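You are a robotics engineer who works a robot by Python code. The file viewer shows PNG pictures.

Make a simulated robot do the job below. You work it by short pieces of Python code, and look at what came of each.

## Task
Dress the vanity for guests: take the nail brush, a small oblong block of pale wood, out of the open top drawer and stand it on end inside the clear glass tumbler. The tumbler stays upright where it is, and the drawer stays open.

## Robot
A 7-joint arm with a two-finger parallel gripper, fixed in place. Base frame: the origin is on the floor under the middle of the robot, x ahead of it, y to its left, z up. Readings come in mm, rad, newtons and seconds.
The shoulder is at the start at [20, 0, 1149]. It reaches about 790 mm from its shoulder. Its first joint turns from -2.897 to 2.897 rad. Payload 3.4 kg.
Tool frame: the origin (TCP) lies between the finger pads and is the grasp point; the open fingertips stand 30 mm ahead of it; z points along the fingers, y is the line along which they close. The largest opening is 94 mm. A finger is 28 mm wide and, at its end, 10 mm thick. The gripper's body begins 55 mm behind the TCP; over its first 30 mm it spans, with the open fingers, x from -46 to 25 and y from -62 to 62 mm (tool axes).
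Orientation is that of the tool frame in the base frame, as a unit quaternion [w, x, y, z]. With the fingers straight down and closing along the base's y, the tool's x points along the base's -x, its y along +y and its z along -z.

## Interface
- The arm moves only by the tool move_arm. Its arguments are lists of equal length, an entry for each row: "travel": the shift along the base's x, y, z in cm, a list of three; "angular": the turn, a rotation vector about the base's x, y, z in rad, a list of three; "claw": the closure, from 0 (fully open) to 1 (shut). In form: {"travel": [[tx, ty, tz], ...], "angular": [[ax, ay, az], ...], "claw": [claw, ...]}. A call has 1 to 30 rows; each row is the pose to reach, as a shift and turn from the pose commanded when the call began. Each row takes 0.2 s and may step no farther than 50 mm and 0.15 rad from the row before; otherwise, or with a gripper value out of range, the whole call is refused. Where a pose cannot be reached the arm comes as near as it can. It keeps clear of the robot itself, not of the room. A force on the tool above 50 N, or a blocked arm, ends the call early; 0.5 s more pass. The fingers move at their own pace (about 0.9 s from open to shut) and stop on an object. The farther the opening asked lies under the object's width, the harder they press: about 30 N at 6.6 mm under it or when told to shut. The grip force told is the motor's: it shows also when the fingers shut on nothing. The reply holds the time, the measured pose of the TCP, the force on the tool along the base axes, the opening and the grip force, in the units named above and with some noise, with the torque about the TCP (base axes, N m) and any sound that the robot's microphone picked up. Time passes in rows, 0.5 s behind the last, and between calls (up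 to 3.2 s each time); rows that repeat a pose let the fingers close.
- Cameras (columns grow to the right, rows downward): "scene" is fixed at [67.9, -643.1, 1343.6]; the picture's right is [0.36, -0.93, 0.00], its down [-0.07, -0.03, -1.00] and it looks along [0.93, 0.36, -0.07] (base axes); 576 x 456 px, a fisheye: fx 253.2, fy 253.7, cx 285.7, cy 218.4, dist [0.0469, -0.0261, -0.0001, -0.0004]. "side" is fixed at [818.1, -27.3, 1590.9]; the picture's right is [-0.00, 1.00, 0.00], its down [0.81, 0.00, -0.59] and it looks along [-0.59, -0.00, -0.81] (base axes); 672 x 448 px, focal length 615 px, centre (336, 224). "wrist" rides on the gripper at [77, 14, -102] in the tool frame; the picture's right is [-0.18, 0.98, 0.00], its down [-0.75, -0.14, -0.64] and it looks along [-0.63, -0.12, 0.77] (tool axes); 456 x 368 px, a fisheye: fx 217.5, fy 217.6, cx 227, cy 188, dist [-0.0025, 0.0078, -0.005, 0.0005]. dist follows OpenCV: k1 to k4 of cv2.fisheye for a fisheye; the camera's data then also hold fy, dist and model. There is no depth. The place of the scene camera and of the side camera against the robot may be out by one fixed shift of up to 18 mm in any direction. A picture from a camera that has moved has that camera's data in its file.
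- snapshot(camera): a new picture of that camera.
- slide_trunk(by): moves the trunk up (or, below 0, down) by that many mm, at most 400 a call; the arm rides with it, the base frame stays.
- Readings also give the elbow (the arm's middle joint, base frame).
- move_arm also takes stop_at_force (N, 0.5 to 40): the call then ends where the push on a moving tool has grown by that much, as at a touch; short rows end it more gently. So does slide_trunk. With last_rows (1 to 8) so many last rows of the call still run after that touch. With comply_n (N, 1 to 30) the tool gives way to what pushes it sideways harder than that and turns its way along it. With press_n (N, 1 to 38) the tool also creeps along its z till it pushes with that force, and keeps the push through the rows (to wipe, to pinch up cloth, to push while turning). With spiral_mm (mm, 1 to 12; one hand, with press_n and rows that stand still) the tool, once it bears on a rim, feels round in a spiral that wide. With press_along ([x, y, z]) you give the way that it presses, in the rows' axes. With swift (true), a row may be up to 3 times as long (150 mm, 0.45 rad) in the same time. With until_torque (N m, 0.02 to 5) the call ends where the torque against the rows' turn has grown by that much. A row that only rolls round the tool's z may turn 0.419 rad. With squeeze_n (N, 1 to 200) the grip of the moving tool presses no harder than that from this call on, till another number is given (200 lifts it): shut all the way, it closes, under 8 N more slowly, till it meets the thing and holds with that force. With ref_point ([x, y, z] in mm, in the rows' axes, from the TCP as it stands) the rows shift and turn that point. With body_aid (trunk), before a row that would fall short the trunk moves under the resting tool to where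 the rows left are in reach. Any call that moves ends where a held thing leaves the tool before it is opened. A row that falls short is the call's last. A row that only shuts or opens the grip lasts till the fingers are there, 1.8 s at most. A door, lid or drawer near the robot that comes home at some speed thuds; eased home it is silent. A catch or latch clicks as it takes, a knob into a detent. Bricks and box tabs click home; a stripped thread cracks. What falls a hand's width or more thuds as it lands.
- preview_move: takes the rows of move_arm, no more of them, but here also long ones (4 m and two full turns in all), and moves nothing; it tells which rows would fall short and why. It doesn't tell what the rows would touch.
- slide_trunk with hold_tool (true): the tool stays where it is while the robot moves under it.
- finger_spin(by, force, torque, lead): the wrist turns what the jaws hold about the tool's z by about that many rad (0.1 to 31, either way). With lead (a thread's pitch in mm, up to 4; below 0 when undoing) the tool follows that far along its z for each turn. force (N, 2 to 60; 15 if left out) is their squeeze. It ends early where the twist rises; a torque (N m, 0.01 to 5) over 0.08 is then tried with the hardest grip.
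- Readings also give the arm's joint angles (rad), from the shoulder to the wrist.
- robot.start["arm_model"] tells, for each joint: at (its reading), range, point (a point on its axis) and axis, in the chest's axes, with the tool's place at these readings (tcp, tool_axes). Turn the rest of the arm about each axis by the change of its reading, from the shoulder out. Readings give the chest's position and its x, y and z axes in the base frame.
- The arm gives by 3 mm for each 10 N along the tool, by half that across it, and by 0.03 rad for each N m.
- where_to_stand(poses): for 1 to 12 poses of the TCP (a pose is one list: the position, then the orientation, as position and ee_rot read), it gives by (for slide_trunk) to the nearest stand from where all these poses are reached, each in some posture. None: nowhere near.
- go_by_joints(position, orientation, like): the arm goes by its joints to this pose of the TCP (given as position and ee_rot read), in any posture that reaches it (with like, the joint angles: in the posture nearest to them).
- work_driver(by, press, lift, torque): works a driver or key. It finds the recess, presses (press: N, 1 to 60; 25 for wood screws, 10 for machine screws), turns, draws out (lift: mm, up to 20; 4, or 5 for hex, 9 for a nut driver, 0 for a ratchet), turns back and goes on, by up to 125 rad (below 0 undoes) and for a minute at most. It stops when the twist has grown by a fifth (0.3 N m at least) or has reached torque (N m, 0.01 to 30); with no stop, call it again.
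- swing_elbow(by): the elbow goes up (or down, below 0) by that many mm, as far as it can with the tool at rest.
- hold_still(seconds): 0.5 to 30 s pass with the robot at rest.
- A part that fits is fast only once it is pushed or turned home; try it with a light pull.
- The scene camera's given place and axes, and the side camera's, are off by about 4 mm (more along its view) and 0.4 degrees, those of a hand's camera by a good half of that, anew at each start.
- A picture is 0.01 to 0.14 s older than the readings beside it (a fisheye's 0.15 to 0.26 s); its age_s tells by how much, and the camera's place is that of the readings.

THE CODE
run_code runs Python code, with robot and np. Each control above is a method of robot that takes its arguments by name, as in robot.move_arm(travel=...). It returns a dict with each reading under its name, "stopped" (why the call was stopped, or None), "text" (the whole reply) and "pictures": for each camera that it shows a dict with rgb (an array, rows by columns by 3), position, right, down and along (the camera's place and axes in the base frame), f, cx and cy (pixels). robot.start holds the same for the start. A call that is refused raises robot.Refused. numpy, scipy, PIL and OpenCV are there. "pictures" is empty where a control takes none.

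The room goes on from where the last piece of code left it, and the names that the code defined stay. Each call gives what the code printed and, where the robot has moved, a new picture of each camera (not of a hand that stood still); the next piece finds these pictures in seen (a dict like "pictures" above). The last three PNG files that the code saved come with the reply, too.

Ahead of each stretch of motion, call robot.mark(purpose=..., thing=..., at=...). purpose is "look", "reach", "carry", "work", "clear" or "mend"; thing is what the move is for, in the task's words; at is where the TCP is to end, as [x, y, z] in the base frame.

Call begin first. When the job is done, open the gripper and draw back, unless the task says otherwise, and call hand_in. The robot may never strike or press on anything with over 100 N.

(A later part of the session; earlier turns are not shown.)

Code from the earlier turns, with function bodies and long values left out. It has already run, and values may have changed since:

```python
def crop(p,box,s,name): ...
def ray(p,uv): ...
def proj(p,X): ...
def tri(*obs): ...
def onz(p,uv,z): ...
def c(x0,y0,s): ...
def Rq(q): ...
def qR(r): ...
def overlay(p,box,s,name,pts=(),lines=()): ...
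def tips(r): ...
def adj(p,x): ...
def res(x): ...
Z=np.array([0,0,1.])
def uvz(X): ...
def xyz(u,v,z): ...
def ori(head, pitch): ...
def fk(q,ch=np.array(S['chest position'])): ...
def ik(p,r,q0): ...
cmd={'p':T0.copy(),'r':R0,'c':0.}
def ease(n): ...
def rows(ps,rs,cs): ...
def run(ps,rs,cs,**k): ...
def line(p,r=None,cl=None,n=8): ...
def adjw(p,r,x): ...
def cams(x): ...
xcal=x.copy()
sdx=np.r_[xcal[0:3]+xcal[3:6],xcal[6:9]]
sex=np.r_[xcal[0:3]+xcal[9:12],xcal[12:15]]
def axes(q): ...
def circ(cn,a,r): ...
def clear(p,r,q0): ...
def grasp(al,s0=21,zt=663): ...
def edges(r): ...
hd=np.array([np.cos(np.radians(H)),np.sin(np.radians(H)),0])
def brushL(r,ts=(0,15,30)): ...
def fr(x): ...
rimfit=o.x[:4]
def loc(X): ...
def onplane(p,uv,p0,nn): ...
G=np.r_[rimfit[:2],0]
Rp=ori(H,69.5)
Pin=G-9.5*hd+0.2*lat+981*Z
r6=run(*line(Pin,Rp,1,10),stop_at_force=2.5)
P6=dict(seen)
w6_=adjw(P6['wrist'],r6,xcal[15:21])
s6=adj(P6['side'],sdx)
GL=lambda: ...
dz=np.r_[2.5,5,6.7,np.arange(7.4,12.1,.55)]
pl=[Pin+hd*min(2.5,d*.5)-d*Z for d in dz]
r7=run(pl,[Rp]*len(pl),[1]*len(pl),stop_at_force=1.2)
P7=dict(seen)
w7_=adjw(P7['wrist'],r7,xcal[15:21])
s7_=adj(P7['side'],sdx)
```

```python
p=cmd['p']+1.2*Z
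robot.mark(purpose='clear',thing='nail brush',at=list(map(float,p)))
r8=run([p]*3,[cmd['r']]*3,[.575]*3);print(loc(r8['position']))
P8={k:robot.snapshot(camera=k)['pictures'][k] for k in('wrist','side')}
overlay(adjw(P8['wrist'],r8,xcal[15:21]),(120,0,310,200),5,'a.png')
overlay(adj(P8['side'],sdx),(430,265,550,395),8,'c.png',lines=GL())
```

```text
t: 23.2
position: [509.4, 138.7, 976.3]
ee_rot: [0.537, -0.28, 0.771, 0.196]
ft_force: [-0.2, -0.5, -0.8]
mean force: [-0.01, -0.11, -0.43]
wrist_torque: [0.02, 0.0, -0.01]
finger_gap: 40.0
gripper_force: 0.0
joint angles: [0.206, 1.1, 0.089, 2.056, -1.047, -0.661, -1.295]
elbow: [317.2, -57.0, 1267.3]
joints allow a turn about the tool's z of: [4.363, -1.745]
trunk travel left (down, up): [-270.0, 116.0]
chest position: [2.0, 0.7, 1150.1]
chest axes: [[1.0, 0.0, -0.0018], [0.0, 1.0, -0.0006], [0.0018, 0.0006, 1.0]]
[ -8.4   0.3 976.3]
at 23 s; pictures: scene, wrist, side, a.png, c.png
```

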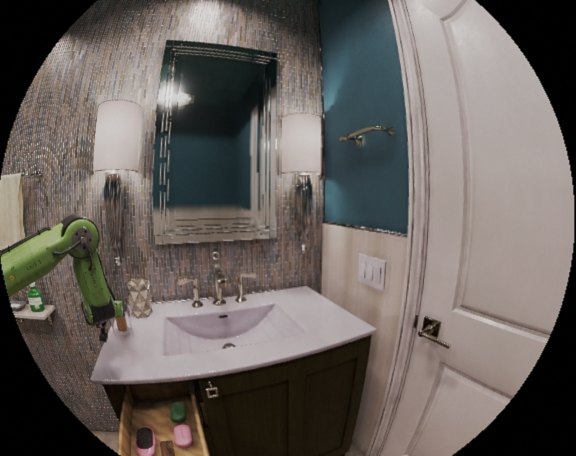

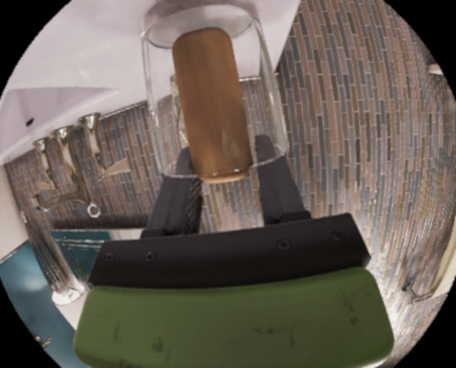

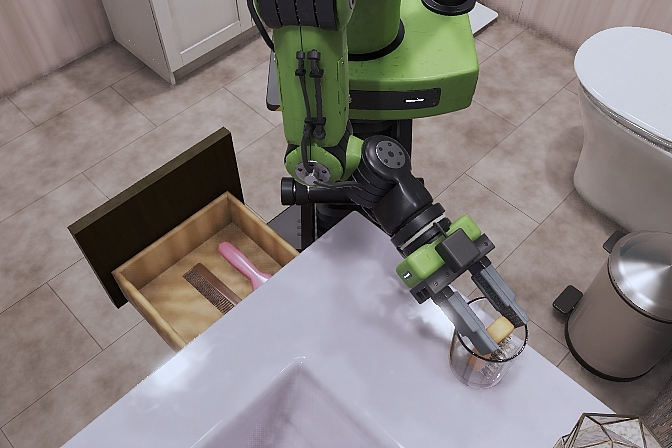

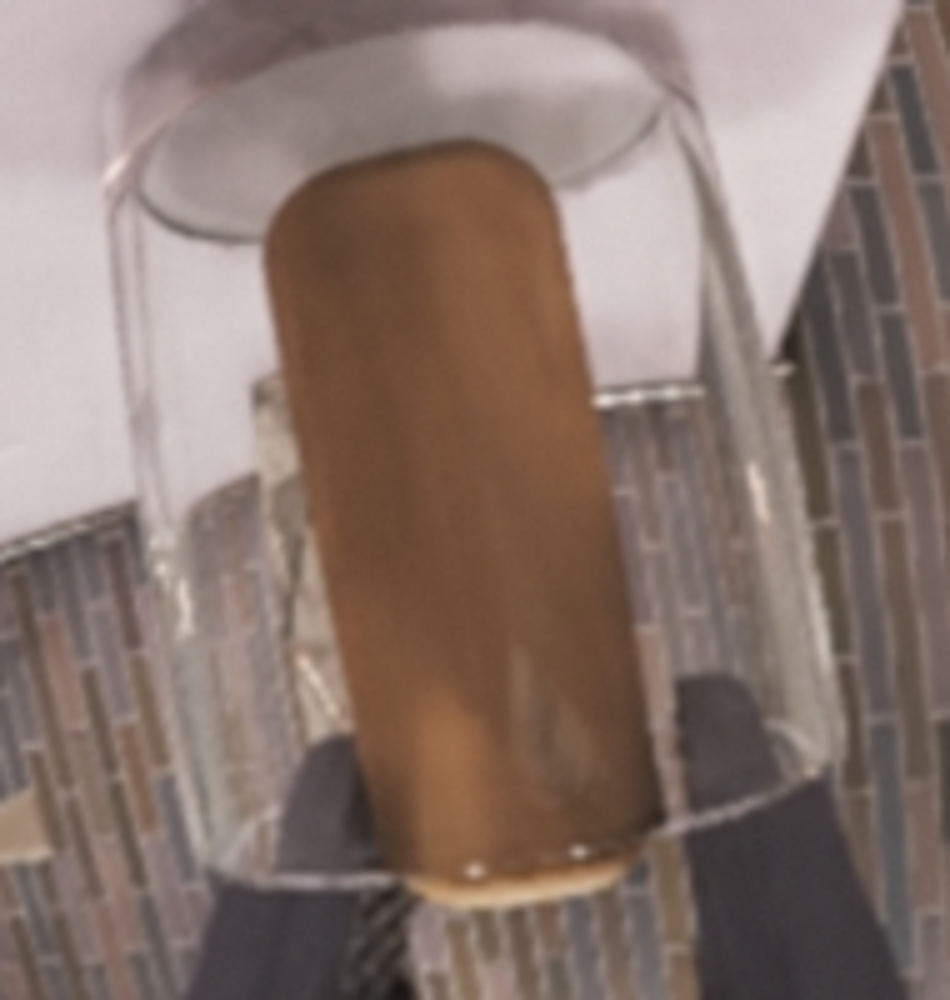

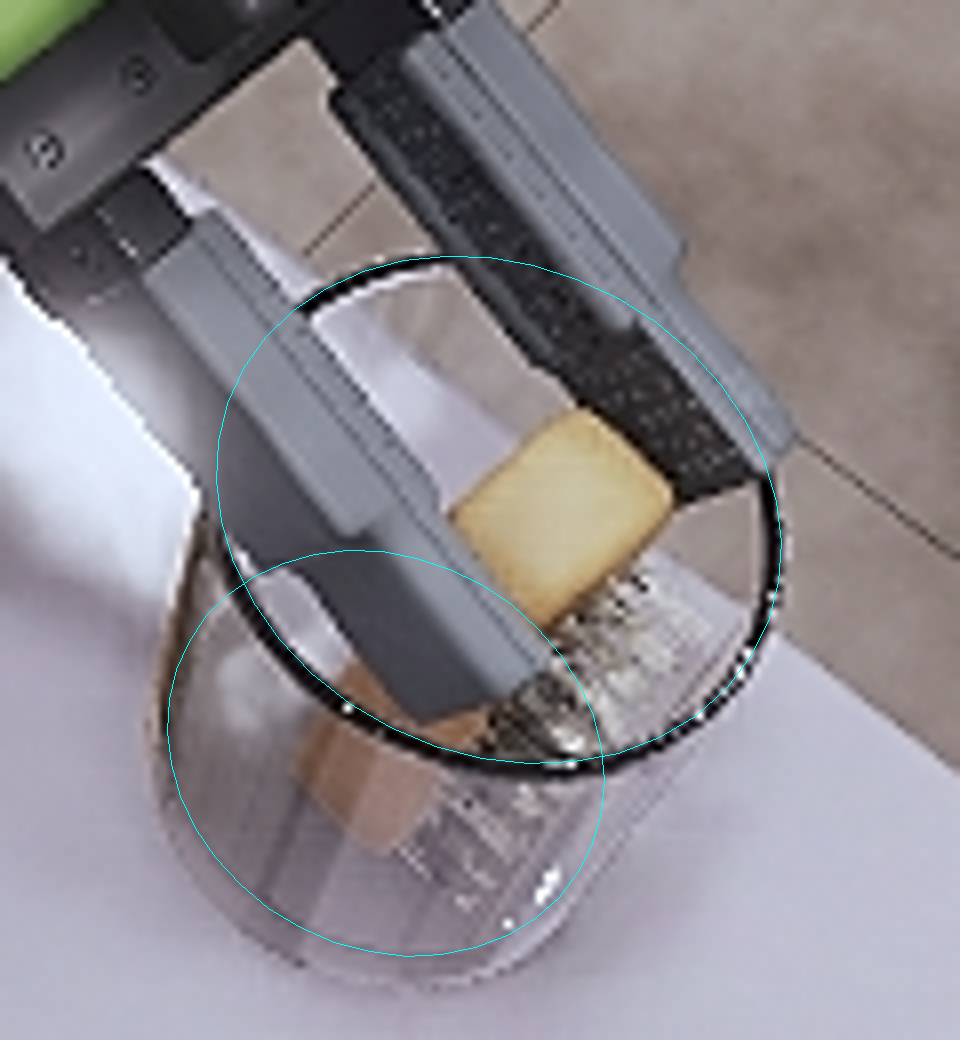

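```python
p0=cmd['p'].copy()
way=[(0,3),(-.5,10),(-2,21),(-6,36),(-15,55),(-30,74),(-48,91),(-65,103),(-76,108),(-80,110)]
pl=[p0+a*hd+h*Z for a,h in way]
robot.mark(purpose='clear',thing='nail brush',at=list(map(float,pl[-1])))
r9=run(pl,[cmd['r']]*10,[.575,.575,.575,.575,.45,.3,.15,0,0,0])
P9={k:robot.snapshot(camera=k)['pictures'][k] for k in('scene','side')}
overlay(adj(P9['scene'],sex),(80,270,260,456),5,'a.png')
overlay(adj(P9['side'],sdx),(430,265,550,395),8,'c.png',lines=GL())
```

```text
t: 25.9
position: [448.8, 87.5, 1088.4]
ee_rot: [0.535, -0.28, 0.773, 0.194]
ft_force: [-0.1, -0.4, 0.2]
wrist_torque: [0.02, 0.0, -0.01]
finger_gap: 93.9
gripper_force: 0.0
joint angles: [0.394, 0.698, 0.049, 2.41, -1.115, -0.468, -1.339]
elbow: [235.2, -88.1, 1376.2]
joints allow a turn about the tool's z of: [4.363, -1.571]
trunk travel left (down, up): [-270.0, 116.0]
chest position: [1.6, 0.5, 1150.1]
chest axes: [[1.0, 0.0, -0.0014], [0.0, 1.0, -0.0004], [0.0014, 0.0004, 1.0]]
at 26 s; pictures: scene, wrist, side, a.png, c.png
```

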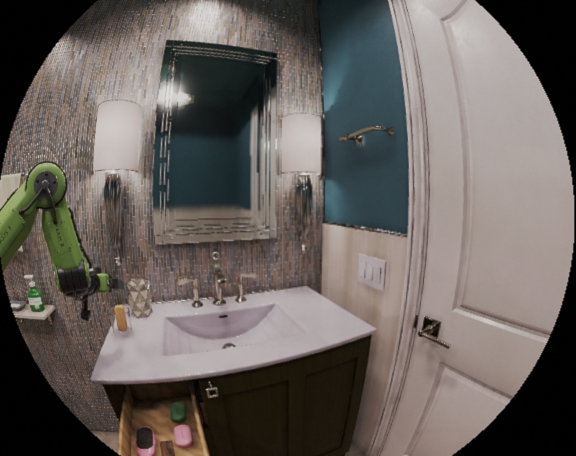

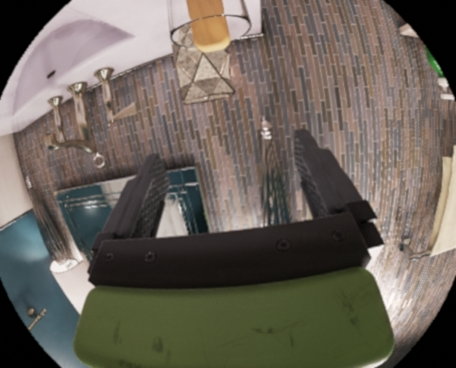

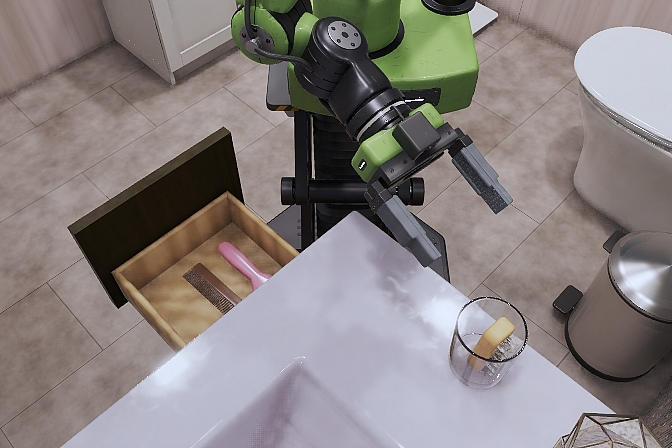

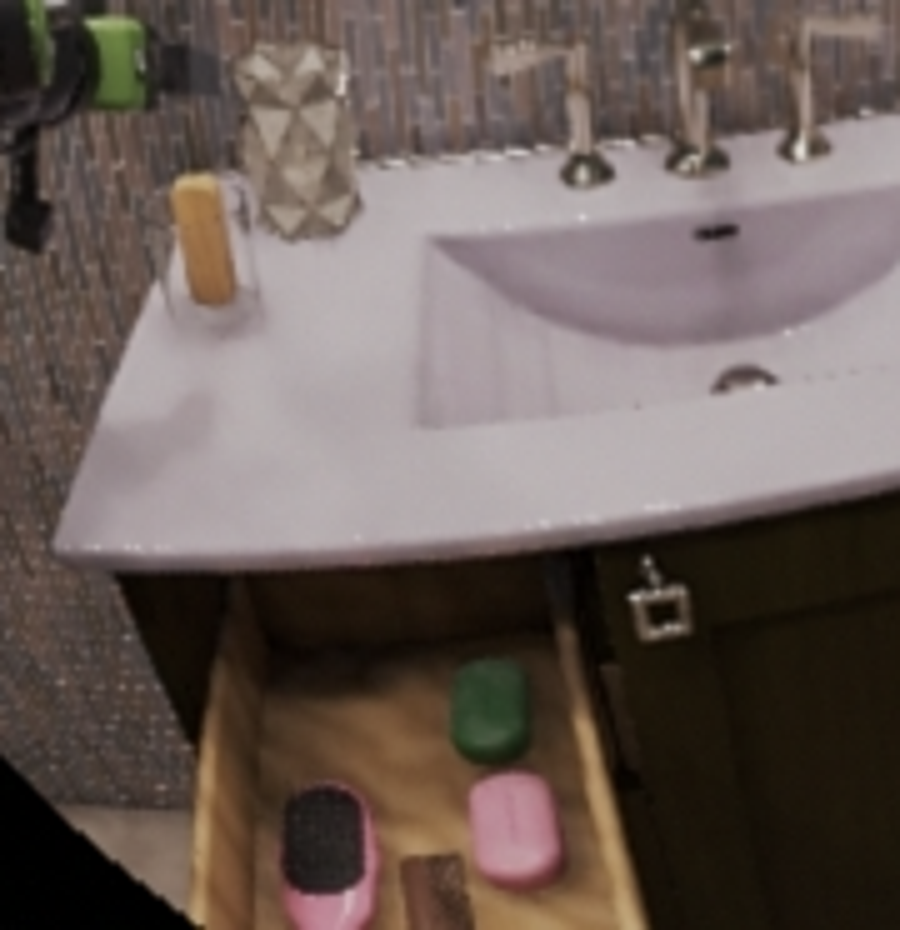

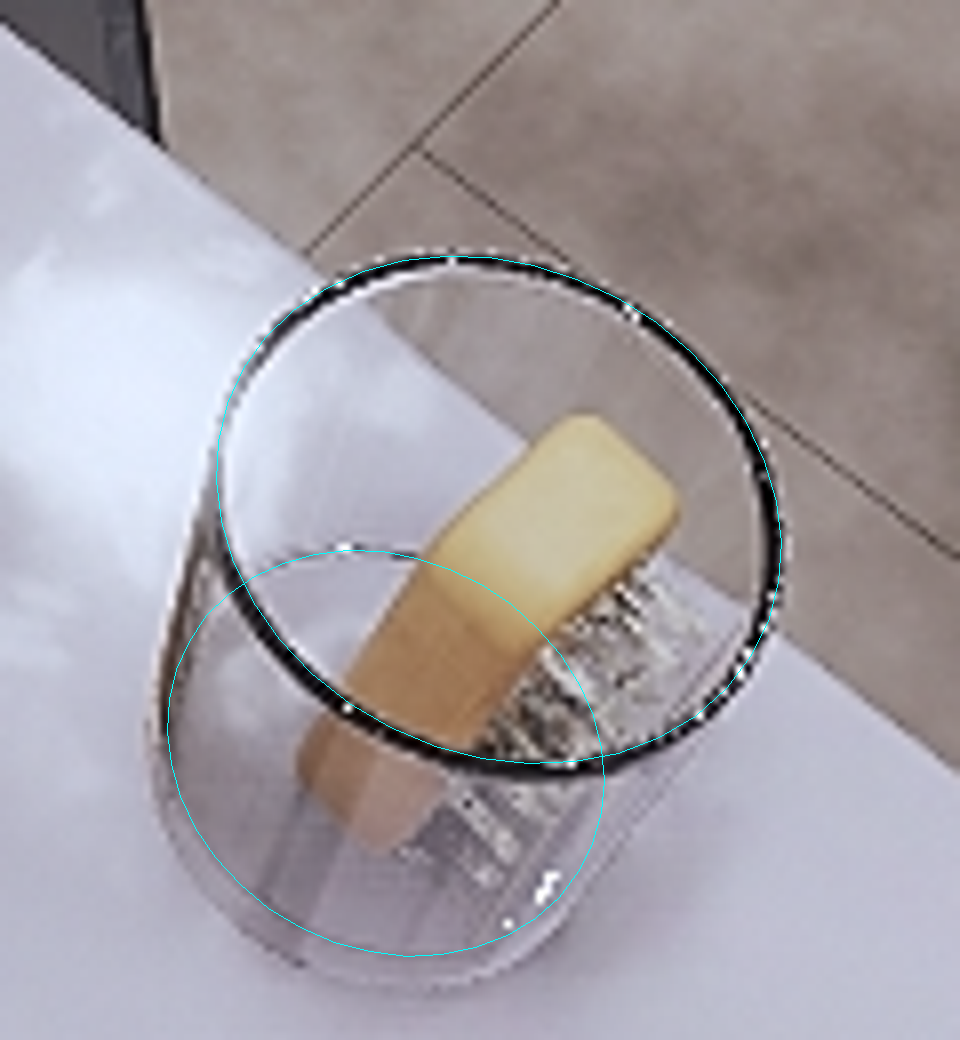

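```python
print(robot.hold_still(seconds=2)['text'])
overlay(adj(robot.snapshot(camera='side')['pictures']['side'],sdx),(430,265,550,395),8,'c.png')
```

```text
t: 27.9
position: [448.9, 87.5, 1088.4]
ee_rot: [0.535, -0.28, 0.773, 0.194]
ft_force: [0.0, 0.2, 0.0]
mean force: [-0.09, -0.08, -0.19]
wrist_torque: [0.0, 0.0, 0.01]
finger_gap: 93.9
gripper_force: 0.0
joint angles: [0.394, 0.698, 0.049, 2.41, -1.115, -0.468, -1.339]
elbow: [235.2, -88.1, 1376.2]
trunk travel left (down, up): [-270.0, 116.0]
chest position: [1.6, 0.5, 1150.1]
chest axes: [[1.0, 0.0, -0.0014], [0.0, 1.0, -0.0004], [0.0014, 0.0004, 1.0]]
at 28 s; pictures: scene, wrist, side, c.png
```

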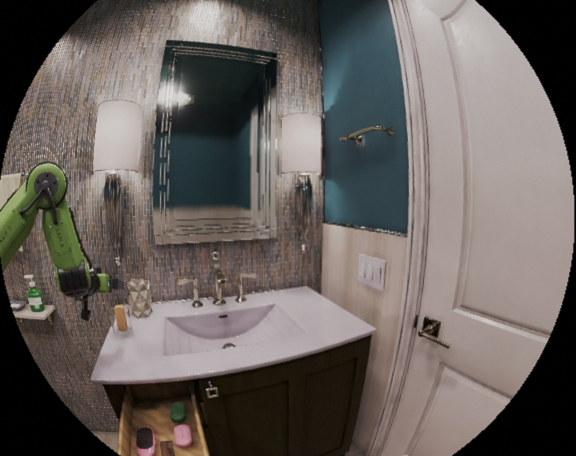

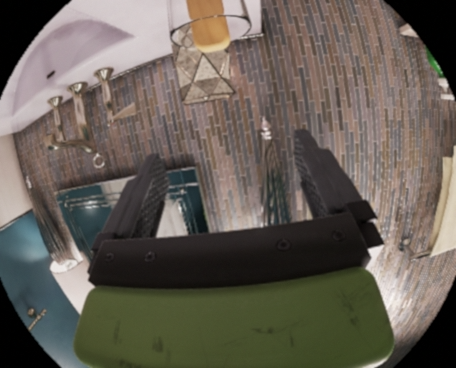

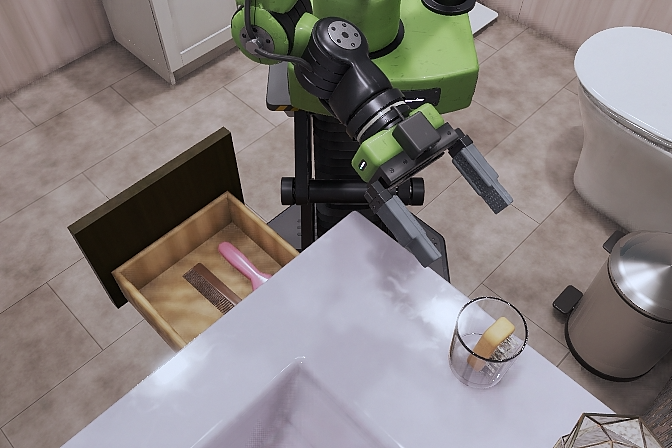

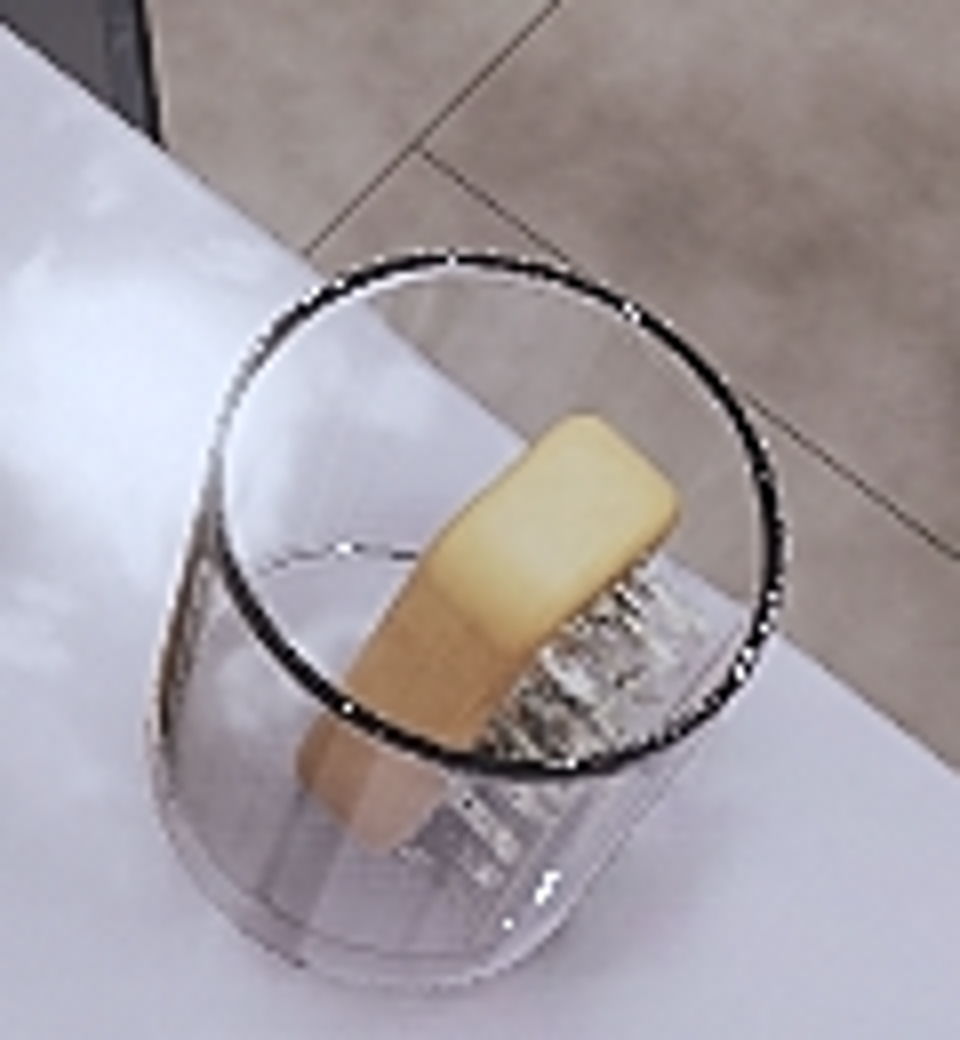

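Request:
hand_in()

```text
Handed in.
```

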